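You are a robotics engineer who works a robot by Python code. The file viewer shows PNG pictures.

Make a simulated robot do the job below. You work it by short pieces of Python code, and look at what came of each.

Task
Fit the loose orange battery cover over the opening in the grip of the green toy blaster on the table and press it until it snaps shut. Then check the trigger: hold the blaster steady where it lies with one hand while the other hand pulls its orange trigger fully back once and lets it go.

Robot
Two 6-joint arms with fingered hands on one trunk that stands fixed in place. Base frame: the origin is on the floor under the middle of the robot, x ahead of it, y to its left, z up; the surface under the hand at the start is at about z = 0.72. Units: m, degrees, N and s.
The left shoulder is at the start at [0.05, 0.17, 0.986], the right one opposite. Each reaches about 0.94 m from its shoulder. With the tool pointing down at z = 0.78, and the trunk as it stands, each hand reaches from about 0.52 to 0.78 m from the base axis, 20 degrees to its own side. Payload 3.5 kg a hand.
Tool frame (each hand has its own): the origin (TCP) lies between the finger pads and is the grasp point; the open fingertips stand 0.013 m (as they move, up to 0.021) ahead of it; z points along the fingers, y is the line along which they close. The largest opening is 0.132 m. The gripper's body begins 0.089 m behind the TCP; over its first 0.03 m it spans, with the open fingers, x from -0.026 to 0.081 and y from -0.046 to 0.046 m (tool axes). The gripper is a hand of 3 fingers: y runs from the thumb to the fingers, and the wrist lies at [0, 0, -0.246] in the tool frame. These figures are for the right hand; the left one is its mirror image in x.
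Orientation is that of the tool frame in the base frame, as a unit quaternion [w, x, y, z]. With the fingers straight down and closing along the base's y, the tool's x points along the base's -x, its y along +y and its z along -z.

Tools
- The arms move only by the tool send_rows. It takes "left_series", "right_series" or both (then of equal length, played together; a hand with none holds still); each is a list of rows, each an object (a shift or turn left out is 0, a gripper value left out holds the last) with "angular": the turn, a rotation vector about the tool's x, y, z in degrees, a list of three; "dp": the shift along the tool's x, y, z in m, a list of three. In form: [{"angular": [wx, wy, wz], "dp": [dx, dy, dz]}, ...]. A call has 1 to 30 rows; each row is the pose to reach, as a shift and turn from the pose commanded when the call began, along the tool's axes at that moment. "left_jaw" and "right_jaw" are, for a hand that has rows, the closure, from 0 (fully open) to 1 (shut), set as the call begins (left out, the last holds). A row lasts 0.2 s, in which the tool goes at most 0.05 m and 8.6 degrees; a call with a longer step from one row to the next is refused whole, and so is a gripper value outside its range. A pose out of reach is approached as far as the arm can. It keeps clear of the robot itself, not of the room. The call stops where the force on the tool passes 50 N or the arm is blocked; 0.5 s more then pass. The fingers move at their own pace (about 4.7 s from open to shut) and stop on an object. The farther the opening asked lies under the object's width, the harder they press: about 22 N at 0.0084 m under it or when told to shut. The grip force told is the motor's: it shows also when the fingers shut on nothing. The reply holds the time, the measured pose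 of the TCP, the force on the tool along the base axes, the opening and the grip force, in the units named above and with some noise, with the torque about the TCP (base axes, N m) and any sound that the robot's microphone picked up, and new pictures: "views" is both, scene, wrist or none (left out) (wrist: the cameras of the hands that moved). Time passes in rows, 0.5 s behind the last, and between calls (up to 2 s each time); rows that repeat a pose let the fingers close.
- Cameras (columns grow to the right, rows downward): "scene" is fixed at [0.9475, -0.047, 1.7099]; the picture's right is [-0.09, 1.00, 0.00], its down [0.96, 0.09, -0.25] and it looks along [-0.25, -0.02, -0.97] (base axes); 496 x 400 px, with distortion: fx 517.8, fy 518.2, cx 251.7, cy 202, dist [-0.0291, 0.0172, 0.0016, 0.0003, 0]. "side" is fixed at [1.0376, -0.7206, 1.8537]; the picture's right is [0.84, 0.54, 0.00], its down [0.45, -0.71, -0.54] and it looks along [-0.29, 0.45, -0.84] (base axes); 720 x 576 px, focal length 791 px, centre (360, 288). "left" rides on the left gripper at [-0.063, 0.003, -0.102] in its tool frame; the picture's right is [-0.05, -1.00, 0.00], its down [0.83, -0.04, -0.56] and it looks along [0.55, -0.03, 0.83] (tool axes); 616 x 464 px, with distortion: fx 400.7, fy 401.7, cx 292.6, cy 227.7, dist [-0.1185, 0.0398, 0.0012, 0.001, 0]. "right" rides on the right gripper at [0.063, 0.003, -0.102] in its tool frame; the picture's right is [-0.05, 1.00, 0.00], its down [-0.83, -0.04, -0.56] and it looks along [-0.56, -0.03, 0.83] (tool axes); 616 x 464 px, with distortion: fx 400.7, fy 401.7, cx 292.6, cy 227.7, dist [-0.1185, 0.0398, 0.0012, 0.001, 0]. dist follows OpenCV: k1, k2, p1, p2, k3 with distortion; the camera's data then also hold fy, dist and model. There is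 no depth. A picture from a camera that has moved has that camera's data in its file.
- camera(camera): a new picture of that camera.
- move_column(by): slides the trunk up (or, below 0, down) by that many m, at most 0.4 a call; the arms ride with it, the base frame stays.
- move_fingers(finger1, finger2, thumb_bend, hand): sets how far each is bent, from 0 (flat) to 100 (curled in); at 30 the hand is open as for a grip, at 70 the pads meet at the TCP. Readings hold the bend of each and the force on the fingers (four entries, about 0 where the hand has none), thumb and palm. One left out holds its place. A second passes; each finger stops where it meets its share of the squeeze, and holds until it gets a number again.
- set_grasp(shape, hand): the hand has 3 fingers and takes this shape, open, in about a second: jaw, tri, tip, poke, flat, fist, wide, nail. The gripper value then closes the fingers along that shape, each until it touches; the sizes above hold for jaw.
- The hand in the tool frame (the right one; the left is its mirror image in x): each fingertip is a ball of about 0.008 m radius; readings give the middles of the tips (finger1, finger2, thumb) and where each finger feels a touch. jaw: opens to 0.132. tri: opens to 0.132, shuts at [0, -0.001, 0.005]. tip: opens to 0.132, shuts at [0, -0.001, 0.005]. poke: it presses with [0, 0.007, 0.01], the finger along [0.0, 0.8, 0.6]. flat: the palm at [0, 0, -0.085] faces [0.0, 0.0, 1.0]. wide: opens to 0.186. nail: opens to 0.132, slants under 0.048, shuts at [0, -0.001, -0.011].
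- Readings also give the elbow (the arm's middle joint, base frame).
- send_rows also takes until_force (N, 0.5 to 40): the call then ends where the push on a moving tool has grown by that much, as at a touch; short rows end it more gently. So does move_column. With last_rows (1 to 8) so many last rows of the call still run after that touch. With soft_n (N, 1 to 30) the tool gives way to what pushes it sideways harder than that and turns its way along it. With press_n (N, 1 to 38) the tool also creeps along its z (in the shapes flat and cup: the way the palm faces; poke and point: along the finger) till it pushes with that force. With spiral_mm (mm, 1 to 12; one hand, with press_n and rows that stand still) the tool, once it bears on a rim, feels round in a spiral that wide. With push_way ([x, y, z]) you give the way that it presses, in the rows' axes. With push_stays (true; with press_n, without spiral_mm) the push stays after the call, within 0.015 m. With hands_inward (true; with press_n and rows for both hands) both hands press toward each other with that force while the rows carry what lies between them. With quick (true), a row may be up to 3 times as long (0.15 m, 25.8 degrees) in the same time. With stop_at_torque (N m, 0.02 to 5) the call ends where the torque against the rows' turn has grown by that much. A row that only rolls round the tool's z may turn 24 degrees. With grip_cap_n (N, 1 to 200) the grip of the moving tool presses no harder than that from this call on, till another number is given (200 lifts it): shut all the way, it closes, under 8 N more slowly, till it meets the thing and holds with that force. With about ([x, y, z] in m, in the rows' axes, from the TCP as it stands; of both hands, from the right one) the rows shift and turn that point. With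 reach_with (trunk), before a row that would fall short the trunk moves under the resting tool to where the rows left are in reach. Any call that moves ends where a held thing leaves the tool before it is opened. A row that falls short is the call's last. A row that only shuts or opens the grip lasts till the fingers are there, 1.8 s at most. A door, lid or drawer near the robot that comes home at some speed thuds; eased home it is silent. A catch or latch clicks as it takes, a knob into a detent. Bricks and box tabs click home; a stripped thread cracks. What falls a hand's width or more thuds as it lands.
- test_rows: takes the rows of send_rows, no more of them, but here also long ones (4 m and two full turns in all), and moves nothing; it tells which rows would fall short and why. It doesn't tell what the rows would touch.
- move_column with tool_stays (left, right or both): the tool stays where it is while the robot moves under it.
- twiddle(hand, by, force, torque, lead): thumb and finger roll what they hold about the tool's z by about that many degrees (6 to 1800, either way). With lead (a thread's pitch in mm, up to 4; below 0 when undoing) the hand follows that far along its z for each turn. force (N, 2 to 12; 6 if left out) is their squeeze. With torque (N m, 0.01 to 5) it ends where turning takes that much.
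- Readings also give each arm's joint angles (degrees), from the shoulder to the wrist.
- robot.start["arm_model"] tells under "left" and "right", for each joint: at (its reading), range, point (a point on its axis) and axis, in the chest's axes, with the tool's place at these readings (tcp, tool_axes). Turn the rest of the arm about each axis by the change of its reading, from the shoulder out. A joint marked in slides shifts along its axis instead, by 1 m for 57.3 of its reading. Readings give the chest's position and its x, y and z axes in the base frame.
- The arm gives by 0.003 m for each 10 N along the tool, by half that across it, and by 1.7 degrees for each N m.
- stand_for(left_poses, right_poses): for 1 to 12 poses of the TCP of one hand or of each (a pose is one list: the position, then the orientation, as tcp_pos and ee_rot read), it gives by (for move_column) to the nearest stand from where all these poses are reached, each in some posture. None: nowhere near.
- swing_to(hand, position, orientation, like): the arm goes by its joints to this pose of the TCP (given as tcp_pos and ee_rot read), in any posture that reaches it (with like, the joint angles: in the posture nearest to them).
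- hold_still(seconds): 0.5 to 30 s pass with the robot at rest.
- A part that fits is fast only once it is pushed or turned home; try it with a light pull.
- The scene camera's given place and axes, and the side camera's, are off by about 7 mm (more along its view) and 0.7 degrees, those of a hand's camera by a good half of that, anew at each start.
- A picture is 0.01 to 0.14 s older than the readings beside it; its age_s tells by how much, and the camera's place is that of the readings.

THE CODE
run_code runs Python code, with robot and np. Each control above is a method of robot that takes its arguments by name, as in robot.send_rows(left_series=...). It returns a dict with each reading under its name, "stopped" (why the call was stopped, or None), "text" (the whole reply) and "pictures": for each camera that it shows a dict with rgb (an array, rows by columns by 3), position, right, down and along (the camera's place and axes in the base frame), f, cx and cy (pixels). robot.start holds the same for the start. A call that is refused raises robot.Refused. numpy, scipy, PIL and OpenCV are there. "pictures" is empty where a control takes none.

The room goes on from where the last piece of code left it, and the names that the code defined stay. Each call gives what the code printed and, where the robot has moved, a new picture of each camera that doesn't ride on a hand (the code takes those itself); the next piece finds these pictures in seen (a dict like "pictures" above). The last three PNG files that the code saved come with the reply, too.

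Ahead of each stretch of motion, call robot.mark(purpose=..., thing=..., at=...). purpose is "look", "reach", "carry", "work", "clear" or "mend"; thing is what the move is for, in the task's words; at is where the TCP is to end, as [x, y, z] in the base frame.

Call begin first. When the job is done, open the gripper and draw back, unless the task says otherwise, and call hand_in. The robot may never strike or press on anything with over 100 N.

Request:
begin()

```text
The code runs in /workdir/runs/start0.
t: 0.0
left_tcp_pos: [0.6381, 0.2016, 0.9579]
left_ee_rot: [0.001, 0.0, 1.0, 0.0]
left_wrist_force: [-0.3, 0.4, -0.3]
left_torque: [-0.01, 0.01, -0.01]
left_finger_gap: 0.132
left_gripper_force: 0.1
left_shape: jaw
left_bend: [30.0, 30.0, 30.0]
left_finger forces: [0.0, 0.0, 0.0, 0.0, 0.0, 0.0]
left_fingertips: [[-0.012, 0.0735, 0.0055], [0.0121, 0.0737, 0.0043], [0.0002, -0.0745, 0.004]]
left_joint angles: [3.2, 110.3, 0.0, 11.9, 0.0, -110.3, 86.8]
left_elbow: [0.5455, 0.1966, 1.1698]
right_tcp_pos: [0.5724, -0.3435, 0.9986]
right_ee_rot: [0.001, -0.001, 1.0, 0.001]
right_wrist_force: [0.2, -0.2, 0.5]
right_torque: [0.02, 0.01, 0.0]
right_finger_gap: 0.1319
right_gripper_force: 0.1
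right_shape: jaw
right_bend: [30.0, 30.0, 30.0]
right_finger forces: [0.0, 0.0, 0.0, 0.0, 0.0, 0.0]
right_fingertips: [[0.0125, 0.0744, 0.0054], [-0.0125, 0.0737, 0.0053], [0.0005, -0.075, 0.0042]]
right_joint angles: [18.3, 115.3, 0.0, 10.7, 0.0, -115.2, -108.3]
right_elbow: [0.4823, -0.3128, 1.2058]
trunk travel left (down, up): [-0.471, 0.239]
chest position: [0.0011, 0.0, 0.986]
chest axes: [[1.0, -0.0002, -0.0002], [0.0002, 1.0, 0.0002], [0.0002, -0.0002, 1.0]]
at 0 s; pictures: scene, side
```

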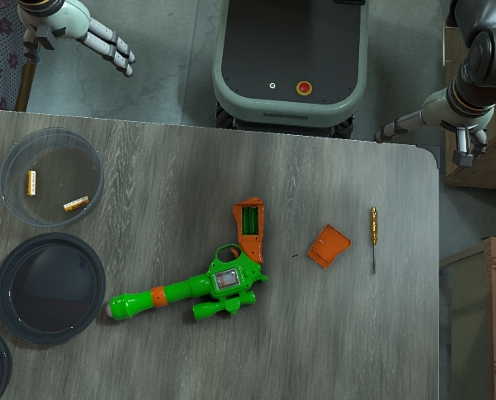

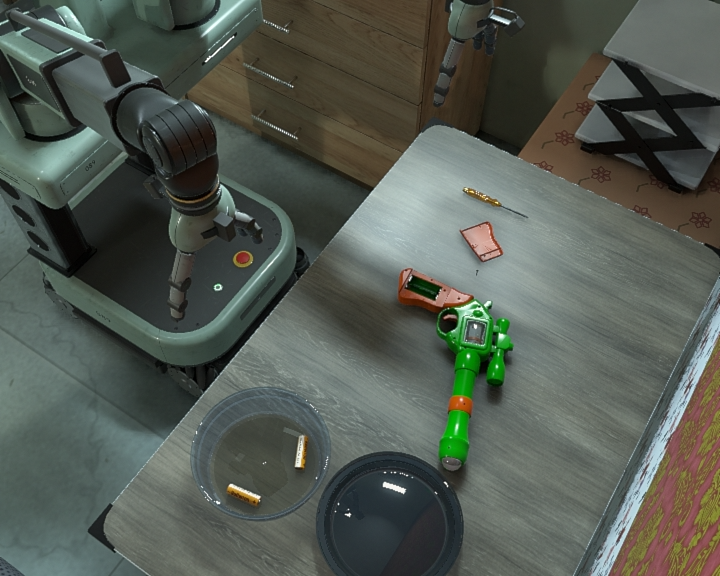

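```python
import cv2, os
from PIL import Image
print(robot.start.keys())
print(robot.start['arm_model'])
P={}
for c in ['scene','side','left','right']:
    r=robot.camera(camera=c)
    P[c]=r['pictures'][c]
    print(c,{k:v for k,v in P[c].items() if k!='rgb'})
def crop(p,box,s,name):
    im=Image.fromarray(p['rgb'] if isinstance(p,dict) else p).crop(box)
    im=im.resize((im.width*s,im.height*s),Image.BICUBIC); im.save(name)
crop(P['scene'],(190,180,390,330),6,'a.png')
crop(P['side'],(380,170,560,400),5,'b.png')
Image.fromarray(np.hstack([P['left']['rgb'],P['right']['rgb']])).save('c.png')
```

```text
dict_keys(['stopped', 'text', 't', 'left_tcp_pos', 'left_ee_rot', 'left_wrist_force', 'left_torque', 'left_finger_gap', 'left_gripper_force', 'left_shape', 'left_bend', 'left_finger forces', 'left_fingertips', 'left_joint angles', 'left_elbow', 'right_tcp_pos', 'right_ee_rot', 'right_wrist_force', 'right_torque', 'right_finger_gap', 'right_gripper_force', 'right_shape', 'right_bend', 'right_finger forces', 'right_fingertips', 'right_joint angles', 'right_elbow', 'trunk travel left (down, up)', 'chest position', 'chest axes', 'pictures', 'arm_model'])
{'left': {'at': [3.18, 110.32, 0.01, 11.93, 0.0, -110.32, 86.81], 'range': [[-107.0, 107.0], [38.0, 138.0], [0.0, 0.0], [0.0, 16.0], [-164.0, 164.0], [-115.0, 115.0], [-172.0, 172.0]], 'point': [[0.0498, 0.1701, -0.1293], [0.0498, 0.1702, 0.0007], [0.3306, 0.1858, 0.1049], [0.5443, 0.1976, 0.1842], [0.5443, 0.1976, 0.1842], [0.6379, 0.2028, 0.219], [0.6379, 0.2028, 0.154]], 'axis': [[-0.0002, 0.0002, 1.0], [0.0554, -0.9985, 0.0002], [0.0, 0.0, 0.0], [0.9362, 0.052, 0.3475], [-0.9362, -0.052, -0.3475], [0.0554, -0.9985, 0.0001], [-0.0003, 0.0001, 1.0]], 'slides': [False, False, False, True, False, False, False], 'tcp': [0.6379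, 0.2028, -0.0274], 'tool_axes': [[-1.0, 0.0002, -0.0003], [0.0002, 1.0, -0.0001], [0.0003, -0.0001, -1.0]]}, 'right': {'at': [18.34, 115.34, 0.0, 10.71, 0.0, -115.17, -108.33], 'range': [[-107.0, 107.0], [38.0, 138.0], [0.0, 0.0], [0.0, 16.0], [-164.0, 164.0], [-115.0, 115.0], [-172.0, 172.0]], 'point': [[0.0498, -0.1699, -0.1293], [0.0498, -0.1698, 0.0007], [0.3071, -0.2551, 0.1292], [0.4846, -0.314, 0.2178], [0.4846, -0.314, 0.2178], [0.5704, -0.3424, 0.2606], [0.5706, -0.3425, 0.1956]], 'axis': [[0.0002, -0.0002, -1.0], [-0.3146, -0.9492, 0.0001], [0.0, 0.0, 0.0], [0.8578, -0.2843, 0.4282], [0.8578, -0.2843, 0.4282], [-0.3147, -0.9492, 0.0001], [0.0031, -0.0012, -1.0]], 'slides': [False, False, False, True, False, False, False], 'tcp': [0.5711, -0.3427, 0.0143], 'tool_axes': [[-1.0, 0.0002, -0.0031], [0.0003, 1.0, -0.0012], [0.0031, -0.0012, -1.0]]}}
scene {'position': array([ 0.9475, -0.047 ,  1.7099]), 'right': array([-0.0892,  0.996 ,  0.    ]), 'down': array([ 0.9647,  0.0864, -0.2489]), 'along': array([-0.2479, -0.0222, -0.9685]), 'f': 517.8, 'cx': 251.7, 'cy': 202.0, 'fy': 518.2, 'dist': array([-0.0291,  0.0172,  0.0016,  0.0003,  0.    ]), 'model': 'radial', 'age_s': 0.08}
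side {'position': array([ 1.0376, -0.7206,  1.8537]), 'right': array([0.8422, 0.5392, 0.    ]), 'down': array([ 0.4549, -0.7104, -0.537 ]), 'along': array([-0.2896,  0.4523, -0.8436]), 'f': 791.3, 'cx': 360.0, 'cy': 288.0, 'age_s': 0.106}
left {'position': array([0.7021, 0.2055, 1.0605]), 'right': array([ 5.120e-02, -9.987e-01,  1.000e-04]), 'down': array([-0.8314, -0.0426,  0.554 ]), 'along': array([-0.5532, -0.0284, -0.8325]), 'f': 400.7, 'cx': 292.6, 'cy': 227.7, 'fy': 401.7, 'dist': array([-0.1185,  0.0398,  0.0012,  0.001 ,  0.    ]), 'model': 'radial', 'age_s': 0.018}
right {'position': array([ 0.5083, -0.3395,  1.101 ]), 'right': array([ 0.0521,  0.9986, -0.0017]), 'down': array([ 0.8294, -0.0423,  0.557 ]), 'along': array([ 0.5561, -0.0304, -0.8306]), 'f': 400.7, 'cx': 292.6, 'cy': 227.7, 'fy': 401.7, 'dist': array([-0.1185,  0.0398,  0.0012,  0.001 ,  0.    ]), 'model': 'radial', 'age_s': 0.051}
at 0 s; pictures: a.png, b.png, c.png
```

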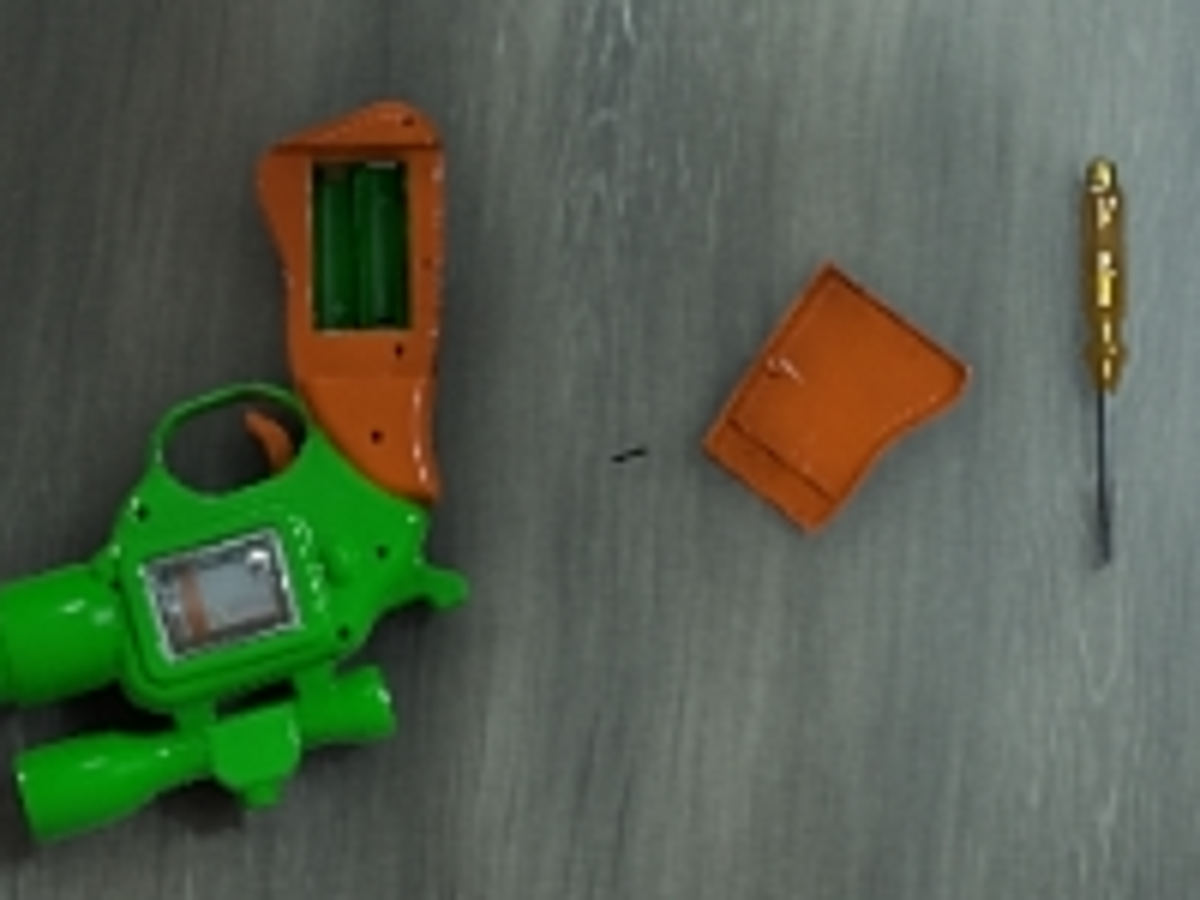

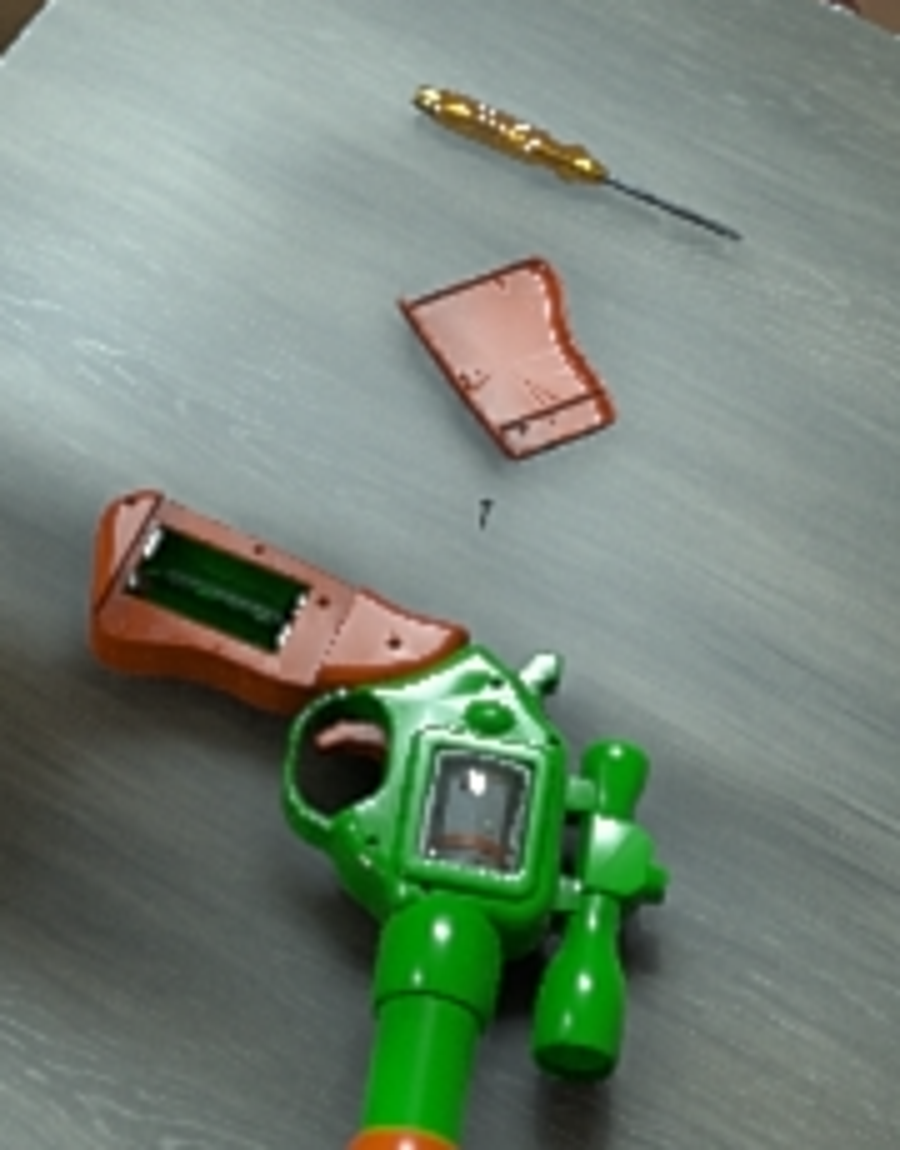

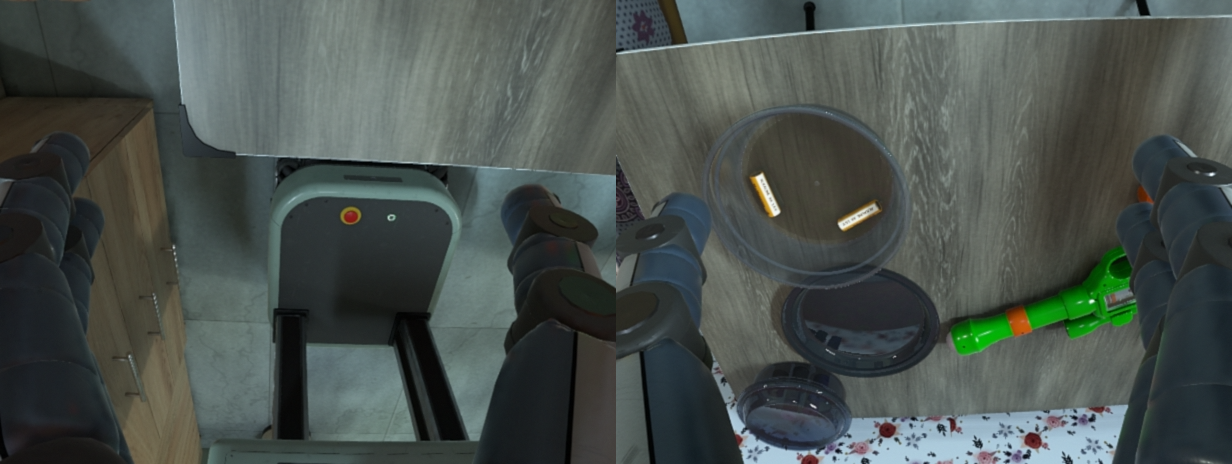

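```python
from scipy.spatial.transform import Rotation as Rot, Slerp
def avg(c,n=8):
    ps=[robot.camera(camera=c)['pictures'][c] for i in range(n)]
    p=dict(ps[-1]); p['rgb']=np.mean([q['rgb'].astype(float) for q in ps],0).round().astype(np.uint8)
    for k in ['position','right','down','along']: p[k]=np.mean([q[k] for q in ps],0)
    return p
def KD(p):
    K=np.array([[p['f'],0,p['cx']],[0,p.get('fy',p['f']),p['cy']],[0,0,1.]])
    return K,np.array(p.get('dist',np.zeros(5)),float)
def ray(p,uv):
    K,D=KD(p)
    n=cv2.undistortPointsIter(np.array([[uv]],float),K,D,None,None,(3,50,1e-9))[0,0]
    d=p['right']*n[0]+p['down']*n[1]+p['along']
    return np.array(p['position']),d/np.linalg.norm(d)
def onz(p,uv,z):
    o,d=ray(p,uv); return o+d*(z-o[2])/d[2]
def proj(p,X):
    K,D=KD(p); X=np.atleast_2d(X)-p['position']
    Xc=np.stack([X@p['right'],X@p['down'],X@p['along']],1)
    return cv2.projectPoints(Xc,np.zeros(3),np.zeros(3),K,D)[0][:,0]
def tri(*obs):
    A=np.zeros((3,3));b=np.zeros(3);rs=[]
    for p,uv in obs:
        o,d=ray(p,uv);M=np.eye(3)-np.outer(d,d);A+=M;b+=M@o;rs.append((o,M))
    X=np.linalg.solve(A,b)
    return X,[round(float(np.linalg.norm(M@(X-o))),4) for o,M in rs]
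np.set_printoptions(precision=4,suppress=True)
S0=avg('scene');D0=avg('side')
def crop(p,box,s,name=None,gam=1.0):
    a=p['rgb'] if isinstance(p,dict) else p
    a=(255*(a/255.)**gam).astype(np.uint8)
    im=Image.fromarray(a).crop(box)
    im=im.resize((int(im.width*s),int(im.height*s)),Image.LANCZOS)
    if name: im.save(name)
    return np.array(im)
crop(S0,(295,215,365,280),14,'a.png',0.8)
crop(D0,(450,212,515,282),14,'b.png',0.8)
Image.fromarray(np.hstack([crop(S0,(205,190,275,280),10,None,0.8),crop(D0,(390,255,490,345),10,None,0.8)])).save('c.png')
a=lambda x,y:(190+(x+.5)/6-.5,180+(y+.5)/6-.5)
b=lambda x,y:(380+(x+.5)/5-.5,170+(y+.5)/5-.5)
for n,u,v in [('cov A',(830,262),(400,300)),('cov B',(970,372),(545,260)),('cov C',(810,532),(615,420)),('cov D',(703,445),(513,460)),('screw',(630,456),(484,513)),('sd tip',(1106,563),(740,237)),('hole1',(399,350),(322,601)),('hole2',(377,436),(394,642)),('hole3',(408,121),(130,500)),('hole4',(427,262),(260,549)),('trig tip',(250,415),(318,740)),('hole5',(142,513),(372,840))]:
    print(n,*tri((S0,a(*u)),(D0,b(*v))))
```

```text
cov A [0.7293 0.0816 0.7277] [0.004, 0.004]
cov B [0.7615 0.1294 0.722 ] [0.0054, 0.0054]
cov C [0.8159 0.081  0.7207] [0.004, 0.004]
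cov D [0.793  0.0451 0.7235] [0.0054, 0.0054]
screw [0.7962 0.0222 0.7203] [0.0035, 0.0035]
sd tip [0.8177 0.1747 0.7238] [0.0039, 0.0039]
hole1 [ 0.773  -0.0543  0.7457] [0.0033, 0.0033]
hole2 [ 0.8018 -0.0587  0.7509] [0.0035, 0.0035]
hole3 [ 0.7006 -0.0579  0.7524] [0.0035, 0.0035]
hole4 [ 0.7449 -0.0479  0.7465] [0.004, 0.004]
trig tip [ 0.7971 -0.0992  0.7412] [0.0034, 0.0034]
hole5 [ 0.8322 -0.1287  0.7531] [0.0033, 0.0033]
at 0 s; pictures: a.png, b.png, c.png
```

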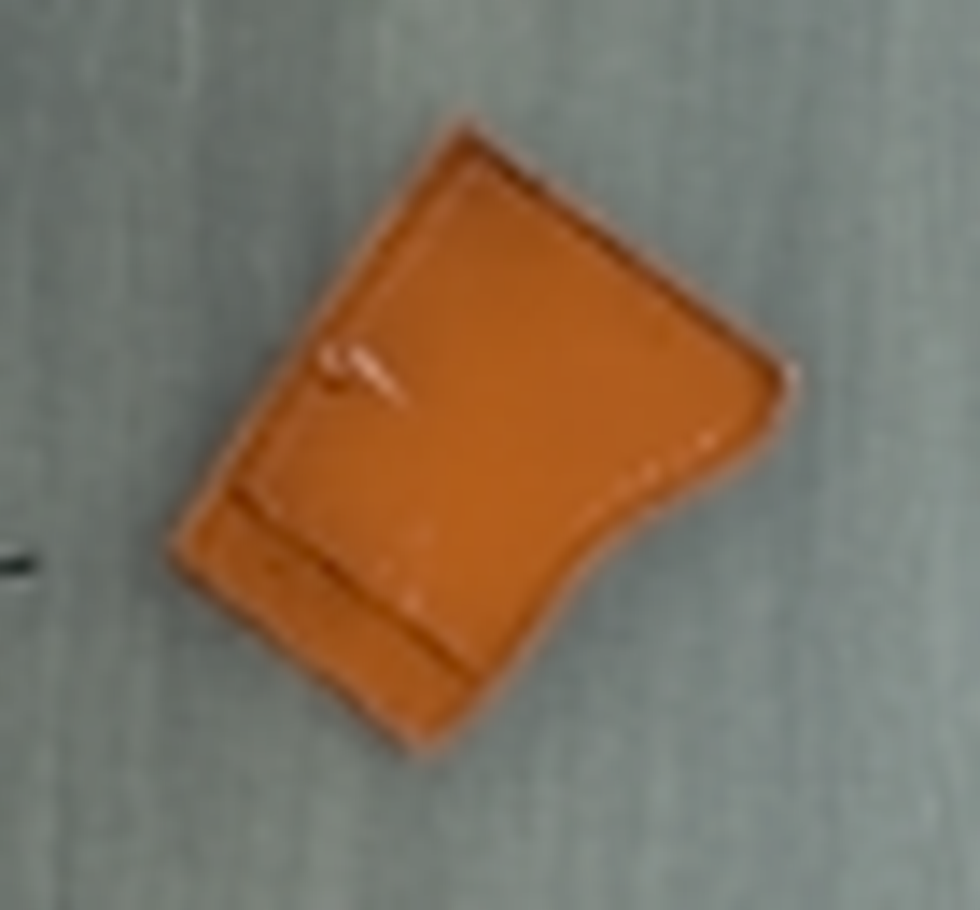

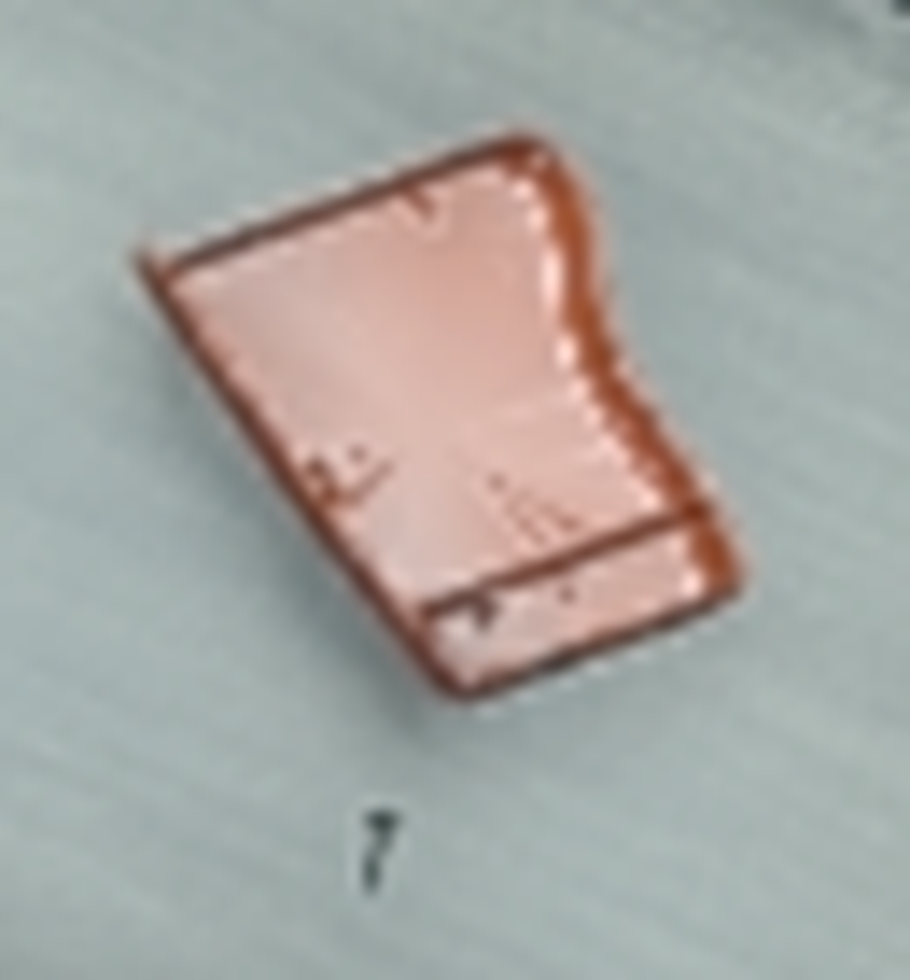

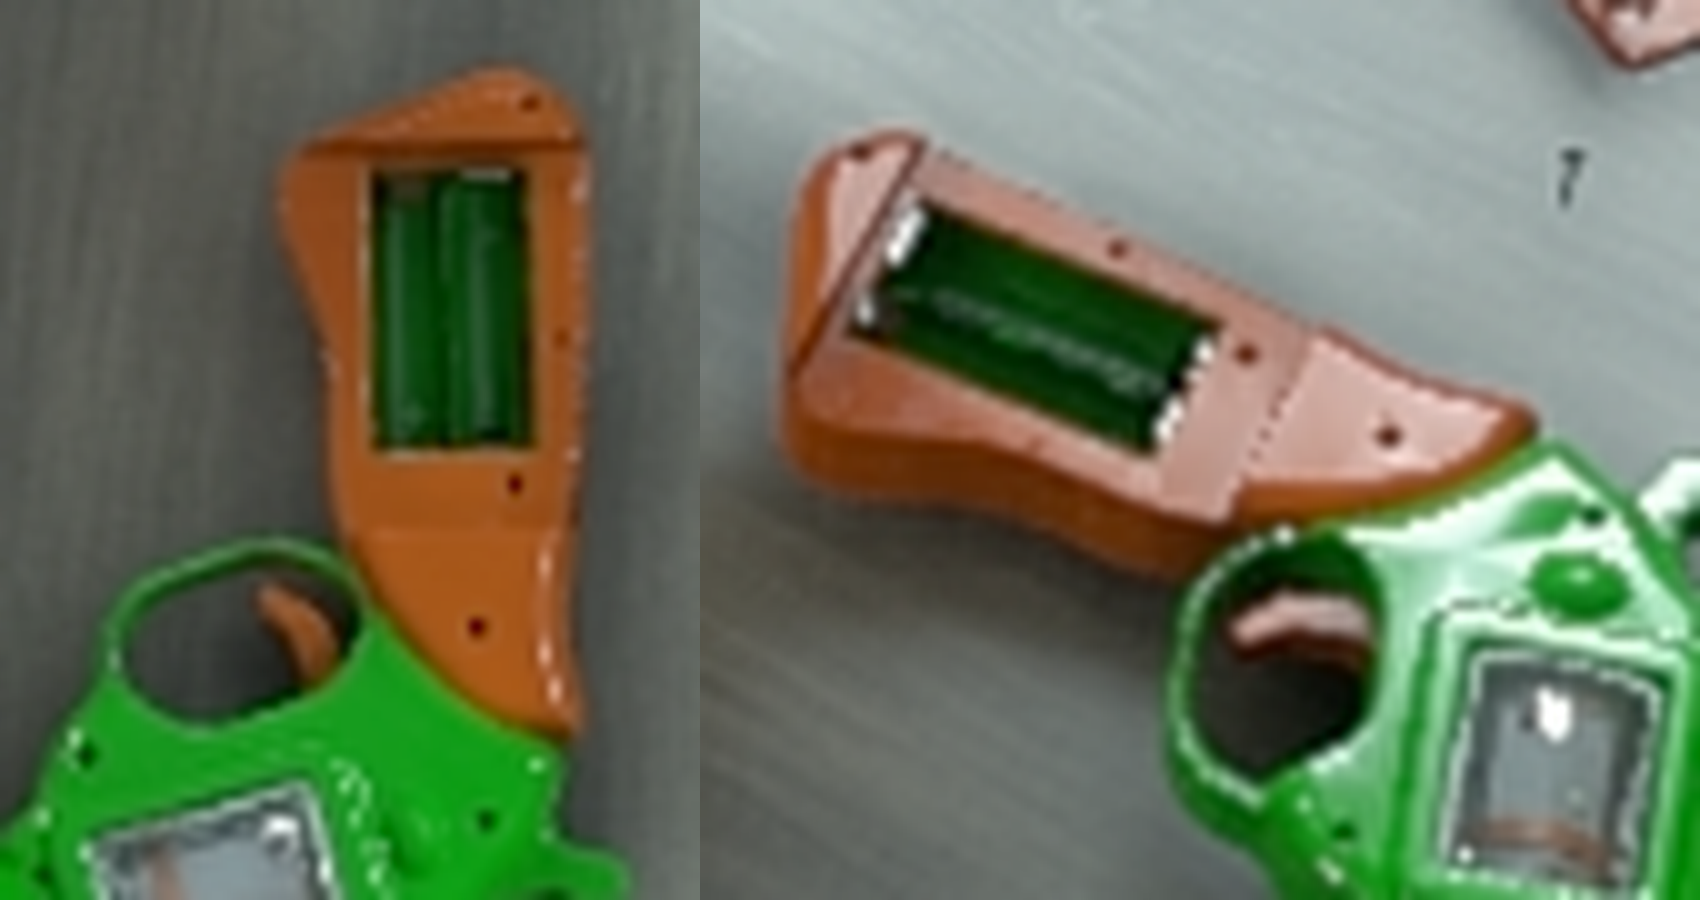

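```python
def Rq(q): return Rot.from_quat([q[1],q[2],q[3],q[0]]).as_matrix()
def qR(R):
    q=Rot.from_matrix(R).as_quat(); return [float(q[3]),float(q[0]),float(q[1]),float(q[2])]
def tips(r,h): return np.array(r[h+'_tcp_pos'])+np.array(r[h+'_fingertips'])@Rq(r[h+'_ee_rot']).T
def show(p,box,s,pts=None,name=None,gam=0.7,rad=None,lines=None):
    im=crop(p,box,s,None,gam).copy()
    T=lambda u:(int(round((u[0]-box[0]+.5)*s-.5)),int(round((u[1]-box[1]+.5)*s-.5)))
    if pts is not None:
        for X in np.atleast_2d(pts):
            d=(X-p['position'])@p['along']
            if d<0.01: continue
            u=proj(p,X)[0]
            if abs(u).max()>3000: continue
            cv2.circle(im,T(u),2,(255,0,0),-1)
            if rad: cv2.circle(im,T(u),int(rad*p['f']/d*s),(255,255,0),1)
    for L in (lines or []):
        U=proj(p,np.array(L))
        cv2.polylines(im,[np.array([T(u) for u in U],np.int32)],False,(0,255,255),1,cv2.LINE_AA)
    if name: Image.fromarray(im).save(name)
    return im
r0=robot.start
TP=np.vstack([tips(r0,'left'),tips(r0,'right')])
Image.fromarray(np.hstack([show(S0,(0,0,150,100),6,TP,rad=.008),show(S0,(360,80,496,180),6,TP,rad=.008)])).save('a.png')
Image.fromarray(np.hstack([show(D0,(135,170,280,330),6,TP,rad=.008),show(D0,(420,0,540,160),6,TP,rad=.008)])).save('b.png')
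R0=avg('right');L0=avg('left')
show(R0,(0,0,616,464),2.5,tips(r0,'right'),'c.png',rad=.008);
```

```text
at 0 s; pictures: a.png, b.png, c.png
```

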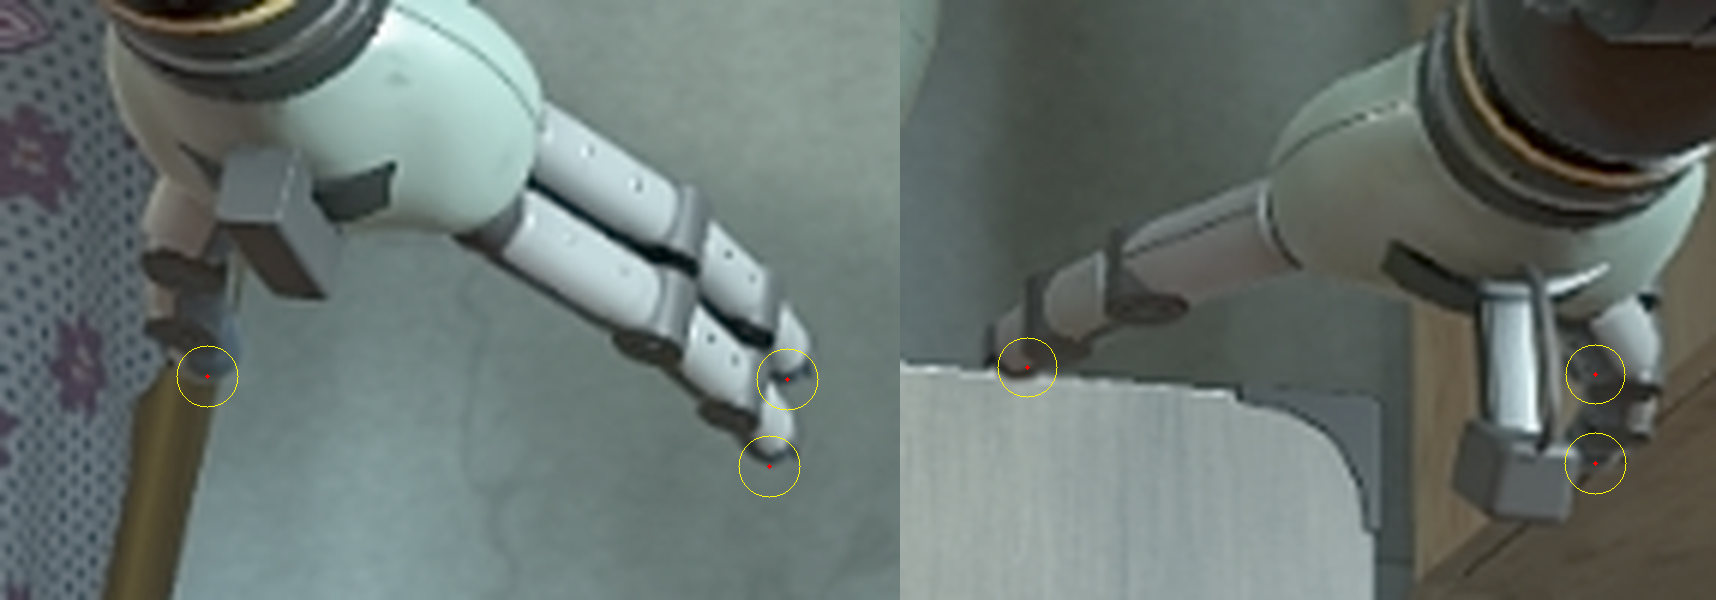

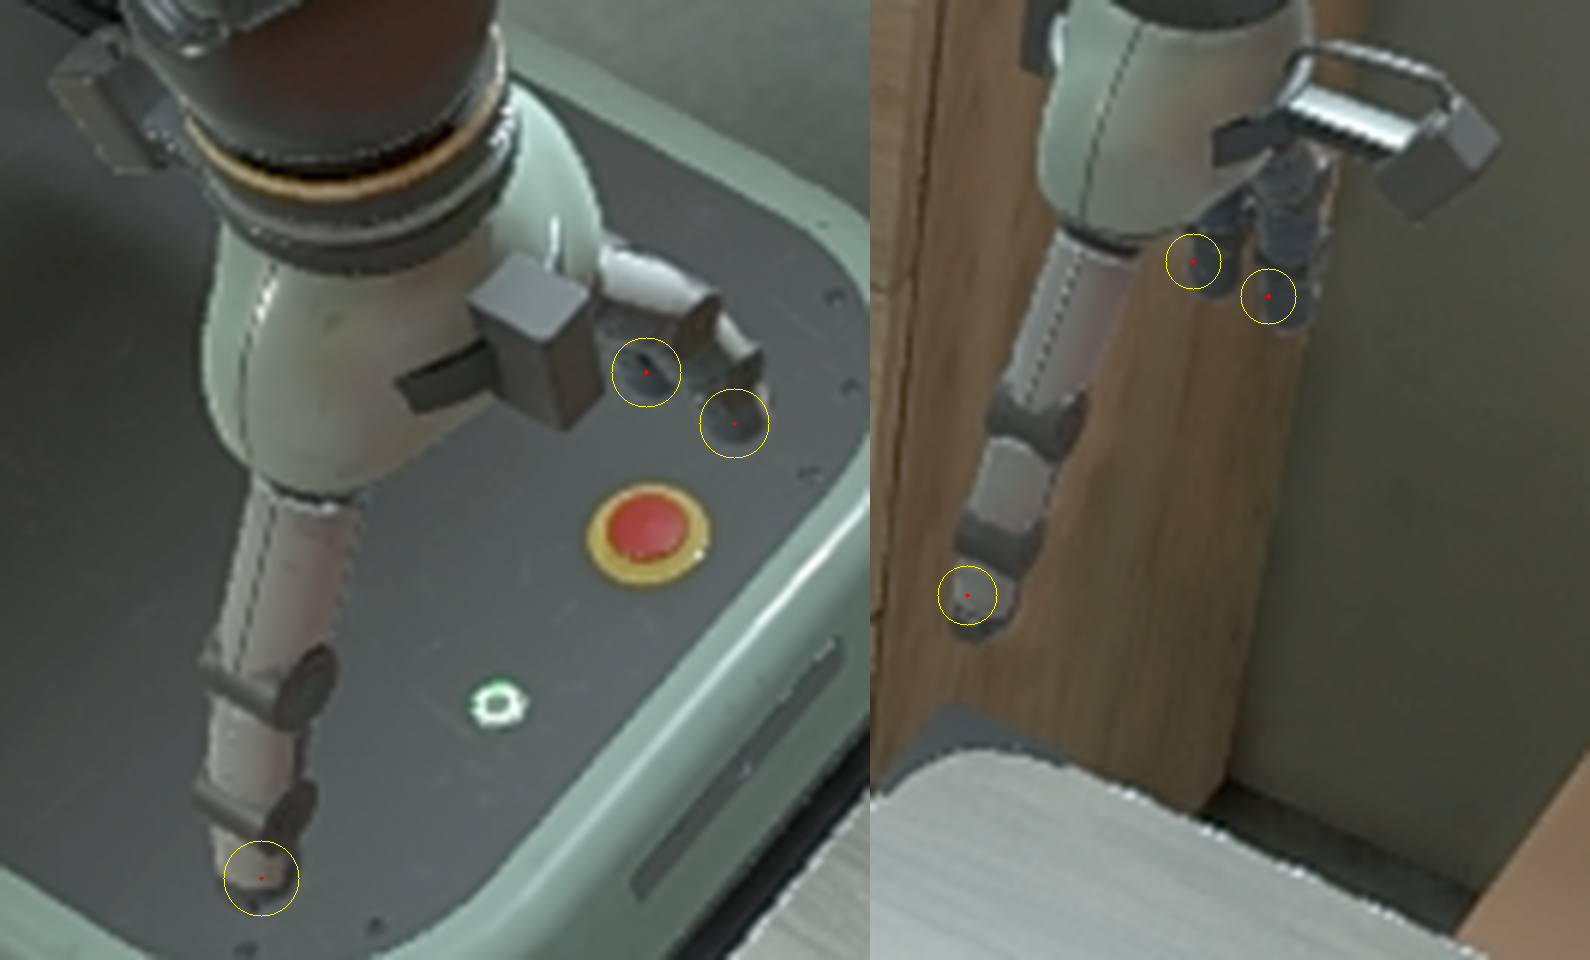

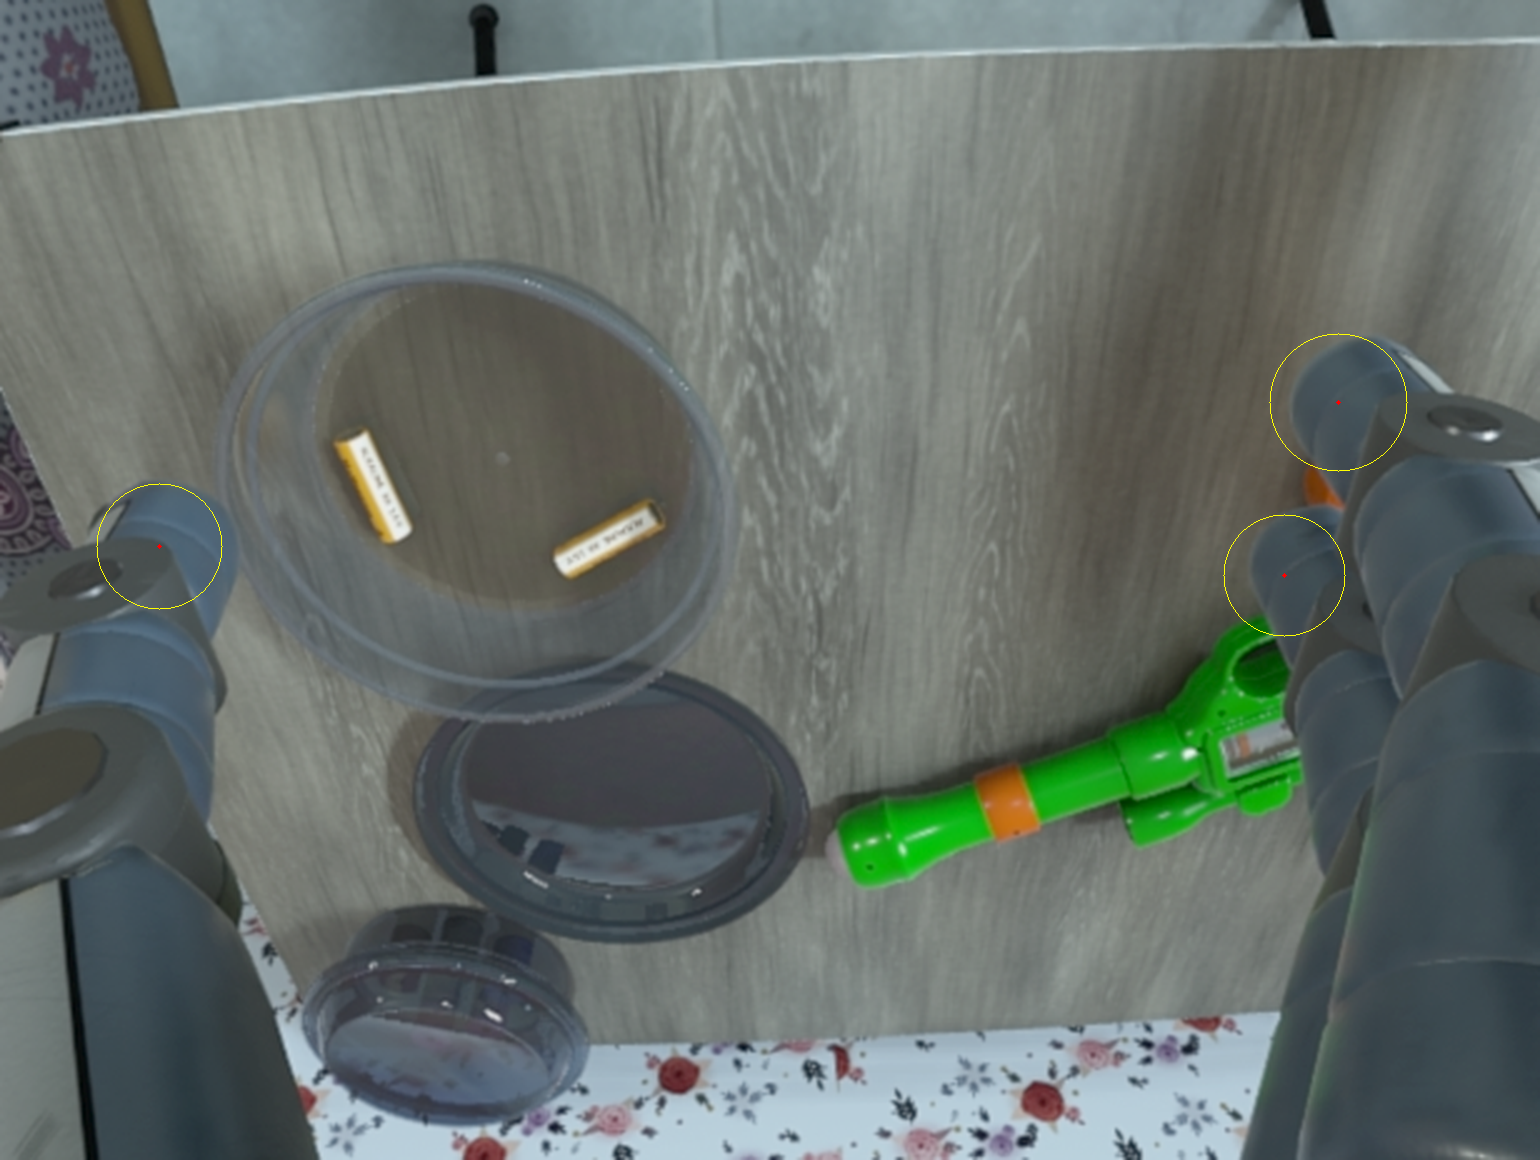

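```python
from scipy.optimize import least_squares
from scipy.interpolate import CubicSpline
from scipy.spatial.transform import RotationSpline
AM=robot.start['arm_model']
def fk(h,q,chest=np.array([0.001,0,0.986]),all=False):
    m=AM[h]; R=np.eye(3); t=np.zeros(3); pts=[]
    for i in range(7):
        d=q[i]-m['at'][i]; ax=np.array(m['axis'][i]); p=np.array(m['point'][i])
        if m['slides'][i]: t=t+R@ax*d/57.3
        elif np.linalg.norm(ax)>0:
            Ri=Rot.from_rotvec(ax*np.radians(d)).as_matrix(); t=t+R@(p-Ri@p); R=R@Ri
        pts.append(R@p+t+chest)
    out=(R@np.array(m['tcp'])+t+chest, R@np.array(m['tool_axes']).T)
    return out+(pts,) if all else out
def ik(h,p,R,q0=None):
    q0=np.array(q0 if q0 is not None else last[h+'_joint angles'],float)
    def f(q):
        a,B=fk(h,q); return np.r_[(a-p)*100,Rot.from_matrix(B@R.T).as_rotvec()*30,q[2]]
    return least_squares(f,q0).x.round(1)
RD=np.diag([-1.,1,-1])
def rv(ax,deg): ax=np.array(ax,float); return Rot.from_rotvec(ax/np.linalg.norm(ax)*np.radians(deg)).as_matrix()
def down(yaw=0,lean=0,side=0): return rv([0,0,1],yaw)@rv([0,1,0],-lean)@rv([1,0,0],side)@RD
last=robot.start
CMD={h:(np.array(last[h+'_tcp_pos']),Rq(last[h+'_ee_rot'])) for h in ['left','right']}
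def meas(h,r=None):
    r=r or last; return np.array(r[h+'_tcp_pos']),Rq(r[h+'_ee_rot'])
def torows(h,poses,base=None):
    p0,R0_=base or CMD[h]
    return [{'dp':[float(v) for v in R0_.T@(p-p0)],'angular':[float(v) for v in np.degrees(Rot.from_matrix(R0_.T@R).as_rotvec())]} for p,R in poses]
def path(h,way,n=None,v=0.03,w=6.0,base=None):
    W=[base or CMD[h]]+[(np.array(p,float),R) for p,R in way]
    c=[0]
    for (a,A),(b,B) in zip(W[:-1],W[1:]):
        c.append(c[-1]+max(np.linalg.norm(b-a)/v,np.degrees(Rot.from_matrix(A.T@B).magnitude())/w,1e-3))
    if n is None: n=max(2,int(np.ceil(c[-1]*1.2)))
    vel=np.minimum(1,np.minimum(np.arange(n)+1,n-np.arange(n))/min(3,(n+1)/2)); s=np.cumsum(vel)/vel.sum()*c[-1]; s[-1]=c[-1]
    ps=CubicSpline(c,[x[0] for x in W],bc_type='natural')(s)
    rr=Rot.from_matrix([x[1] for x in W]); Rs=Slerp(c,rr)(np.clip(s,0,c[-1])).as_matrix()
    return list(zip(ps,Rs))
def rep(r,hs):
    print('t',r.get('t'),'stopped',r['stopped'])
    for h in hs:
        print(h,{k[len(h)+1:]:v for k,v in r.items() if k.startswith(h+'_') and 'elbow' not in k})
    print({k:v for k,v in r.items() if not k.startswith(('left_','right_')) and k not in('text','pictures','t','stopped','chest axes')})
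def send(left=None,right=None,**kw):
    global last
    a={}
    if left: a['left_series']=torows('left',left)
    if right: a['right_series']=torows('right',right)
    r=robot.send_rows(**a,**kw); last=r
    hs=[h for h,x in(('left',left),('right',right)) if x]
    for h,x in(('left',left),('right',right)):
        if x: CMD[h]=meas(h) if (r['stopped'] or 'press_n' in kw or 'soft_n' in kw) else x[-1]
    rep(r,hs); return r
for n,h,p,R in [('hover','left',[.775,.087,.795],down(-30,12)),('pick','left',[.761,.093,.734],down(-30,5)),('hoL','left',[.66,0,.90],down(0,0,-90)),('hoR','right',[.69,-.01,.90],down(0,0,90)),('place','right',[.763,-.064,.752],down(4,7)),('trig','left',[.805,-.11,.745],down(-20,28)),('trigR','right',[.805,-.11,.745],down(5,17)),('hold','right',[.85,-.2,.745],down(-2,27))]:
    print(n,ik(h,np.array(p),R), robot.test_rows(**{h+'_series':torows(h,[(np.array(p),R)])})['text'][:300])
```

```text
hover [ -4.8  94.1   0.   15.1   5.1 -83.3  64.7] every row is in reach
left fingertips at the last pose, as now bent (base frame): [[0.823, 0.146, 0.793], [0.803, 0.157, 0.788], [0.738, 0.023, 0.791]]
pick [ -5.5  89.4   0.   15.8   2.1 -84.9  65.4] every row is in reach
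left fingertips at the last pose, as now bent (base frame): [[0.808, 0.152, 0.73], [0.788, 0.164, 0.728], [0.723, 0.029, 0.73]]
hoL [  7.1  82.   -0.   11.5  89.  -97.1  81.9] every row is in reach
left fingertips at the last pose, as now bent (base frame): [[0.672, -0.004, 0.826], [0.648, -0.004, 0.826], [0.66, -0.003, 0.975]]
hoR [  7.7  82.3   0.   13.2  89.  -97.6 -97.7] right hand would fall short: row 1 (row 1: joint 5 at its end (1 is at the shoulder); short by 0.344 m and 85.0 degrees; another posture of the arm reaches the last pose; with reach_with the robot looks for a place from which the rows are in reach)
right fingertips at the last pose, as now bent (bas
place [ -8.6  90.8  -0.   15.5  -0.6 -83.8 -85.3] every row is in reach
right fingertips at the last pose, as now bent (base frame): [[0.747, 0.009, 0.746], [0.77, 0.01, 0.749], [0.768, -0.139, 0.749]]
trig [-20.4  88.    0.   15.4  -0.2 -60.   90.5] every row is in reach
left fingertips at the last pose, as now bent (base frame): [[0.842, -0.044, 0.746], [0.822, -0.037, 0.735], [0.781, -0.18, 0.742]]
trigR [ -4.5  89.5   0.   15.2   0.2 -72.5 -90.5] every row is in reach
right fingertips at the last pose, as now bent (base frame): [[0.788, -0.038, 0.737], [0.811, -0.036, 0.744], [0.812, -0.185, 0.742]]
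hold [  2.2  88.1   0.   15.4   0.1 -61.2 -90.2] every row is in reach
right fingertips at the last pose, as now bent (base frame): [[0.844, -0.127, 0.736], [0.865, -0.127, 0.747], [0.849, -0.276, 0.743]]
at 0 s; pictures: scene, side
```

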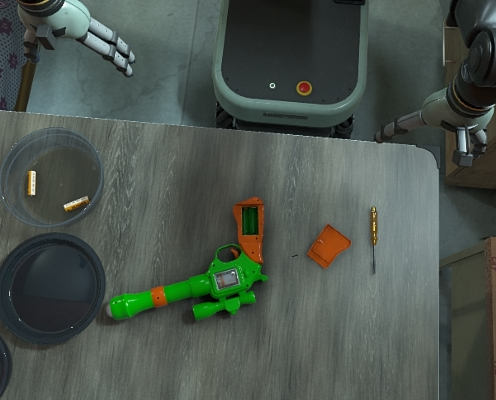

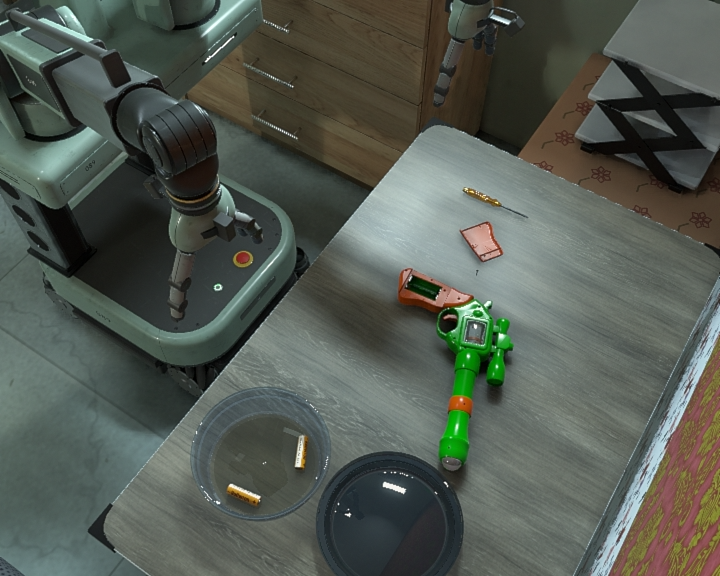

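```python
robot.mark(purpose='reach',thing='orange battery cover',at=[0.761,0.093,0.734])
r=send(left=path('left',[([.775,.087,.795],down(-30,12))]),left_jaw=0.42)
L1=avg('left',6); 
last=robot.camera(camera='left') if 'left_tcp_pos' in robot.camera(camera='left') else last
rL1=last
rep(last,['left'])
show(L1,(0,0,616,464),2.5,tips(last,'left'),'a.png',rad=.008,gam=.8);
```

```text
t 3.2 stopped None
left {'tcp_pos': [0.7742, 0.0888, 0.7948], 'ee_rot': [0.1, 0.256, 0.961, -0.027], 'wrist_force': [0.8, 0.1, 0.2], 'torque': [0.02, -0.01, -0.01], 'finger_gap': 0.0766, 'gripper_force': 0.1, 'shape': 'jaw', 'bend': [47.0, 47.0, 47.0], 'finger forces': [0.0, 0.0, 0.0, 0.0, 0.0, 0.0], 'fingertips': [[-0.0122, 0.0461, 0.0048], [0.0114, 0.0462, 0.0055], [-0.001, -0.0486, 0.0045]], 'joint angles': [-4.7, 94.2, 0.0, 15.1, 5.1, -83.5, 64.8]}
{"left joints allow a turn about the tool's z of": [230.0, -100.0], 'trunk travel left (down, up)': [-0.471, 0.239], 'chest position': [0.0012, -0.0001, 0.986]}
t 3.2 stopped None
left {'tcp_pos': [0.7742, 0.0888, 0.7948], 'ee_rot': [0.1, 0.256, 0.961, -0.027], 'wrist_force': [0.8, 0.1, 0.2], 'torque': [0.02, -0.01, -0.01], 'finger_gap': 0.0766, 'gripper_force': 0.1, 'shape': 'jaw', 'bend': [47.0, 47.0, 47.0], 'finger forces': [0.0, 0.0, 0.0, 0.0, 0.0, 0.0], 'fingertips': [[-0.0122, 0.0461, 0.0048], [0.0114, 0.0462, 0.0055], [-0.001, -0.0486, 0.0045]], 'joint angles': [-4.7, 94.2, 0.0, 15.1, 5.1, -83.5, 64.8]}
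{"left joints allow a turn about the tool's z of": [230.0, -100.0], 'trunk travel left (down, up)': [-0.471, 0.239], 'chest position': [0.0012, -0.0001, 0.986]}
at 3 s; pictures: scene, side, a.png
```

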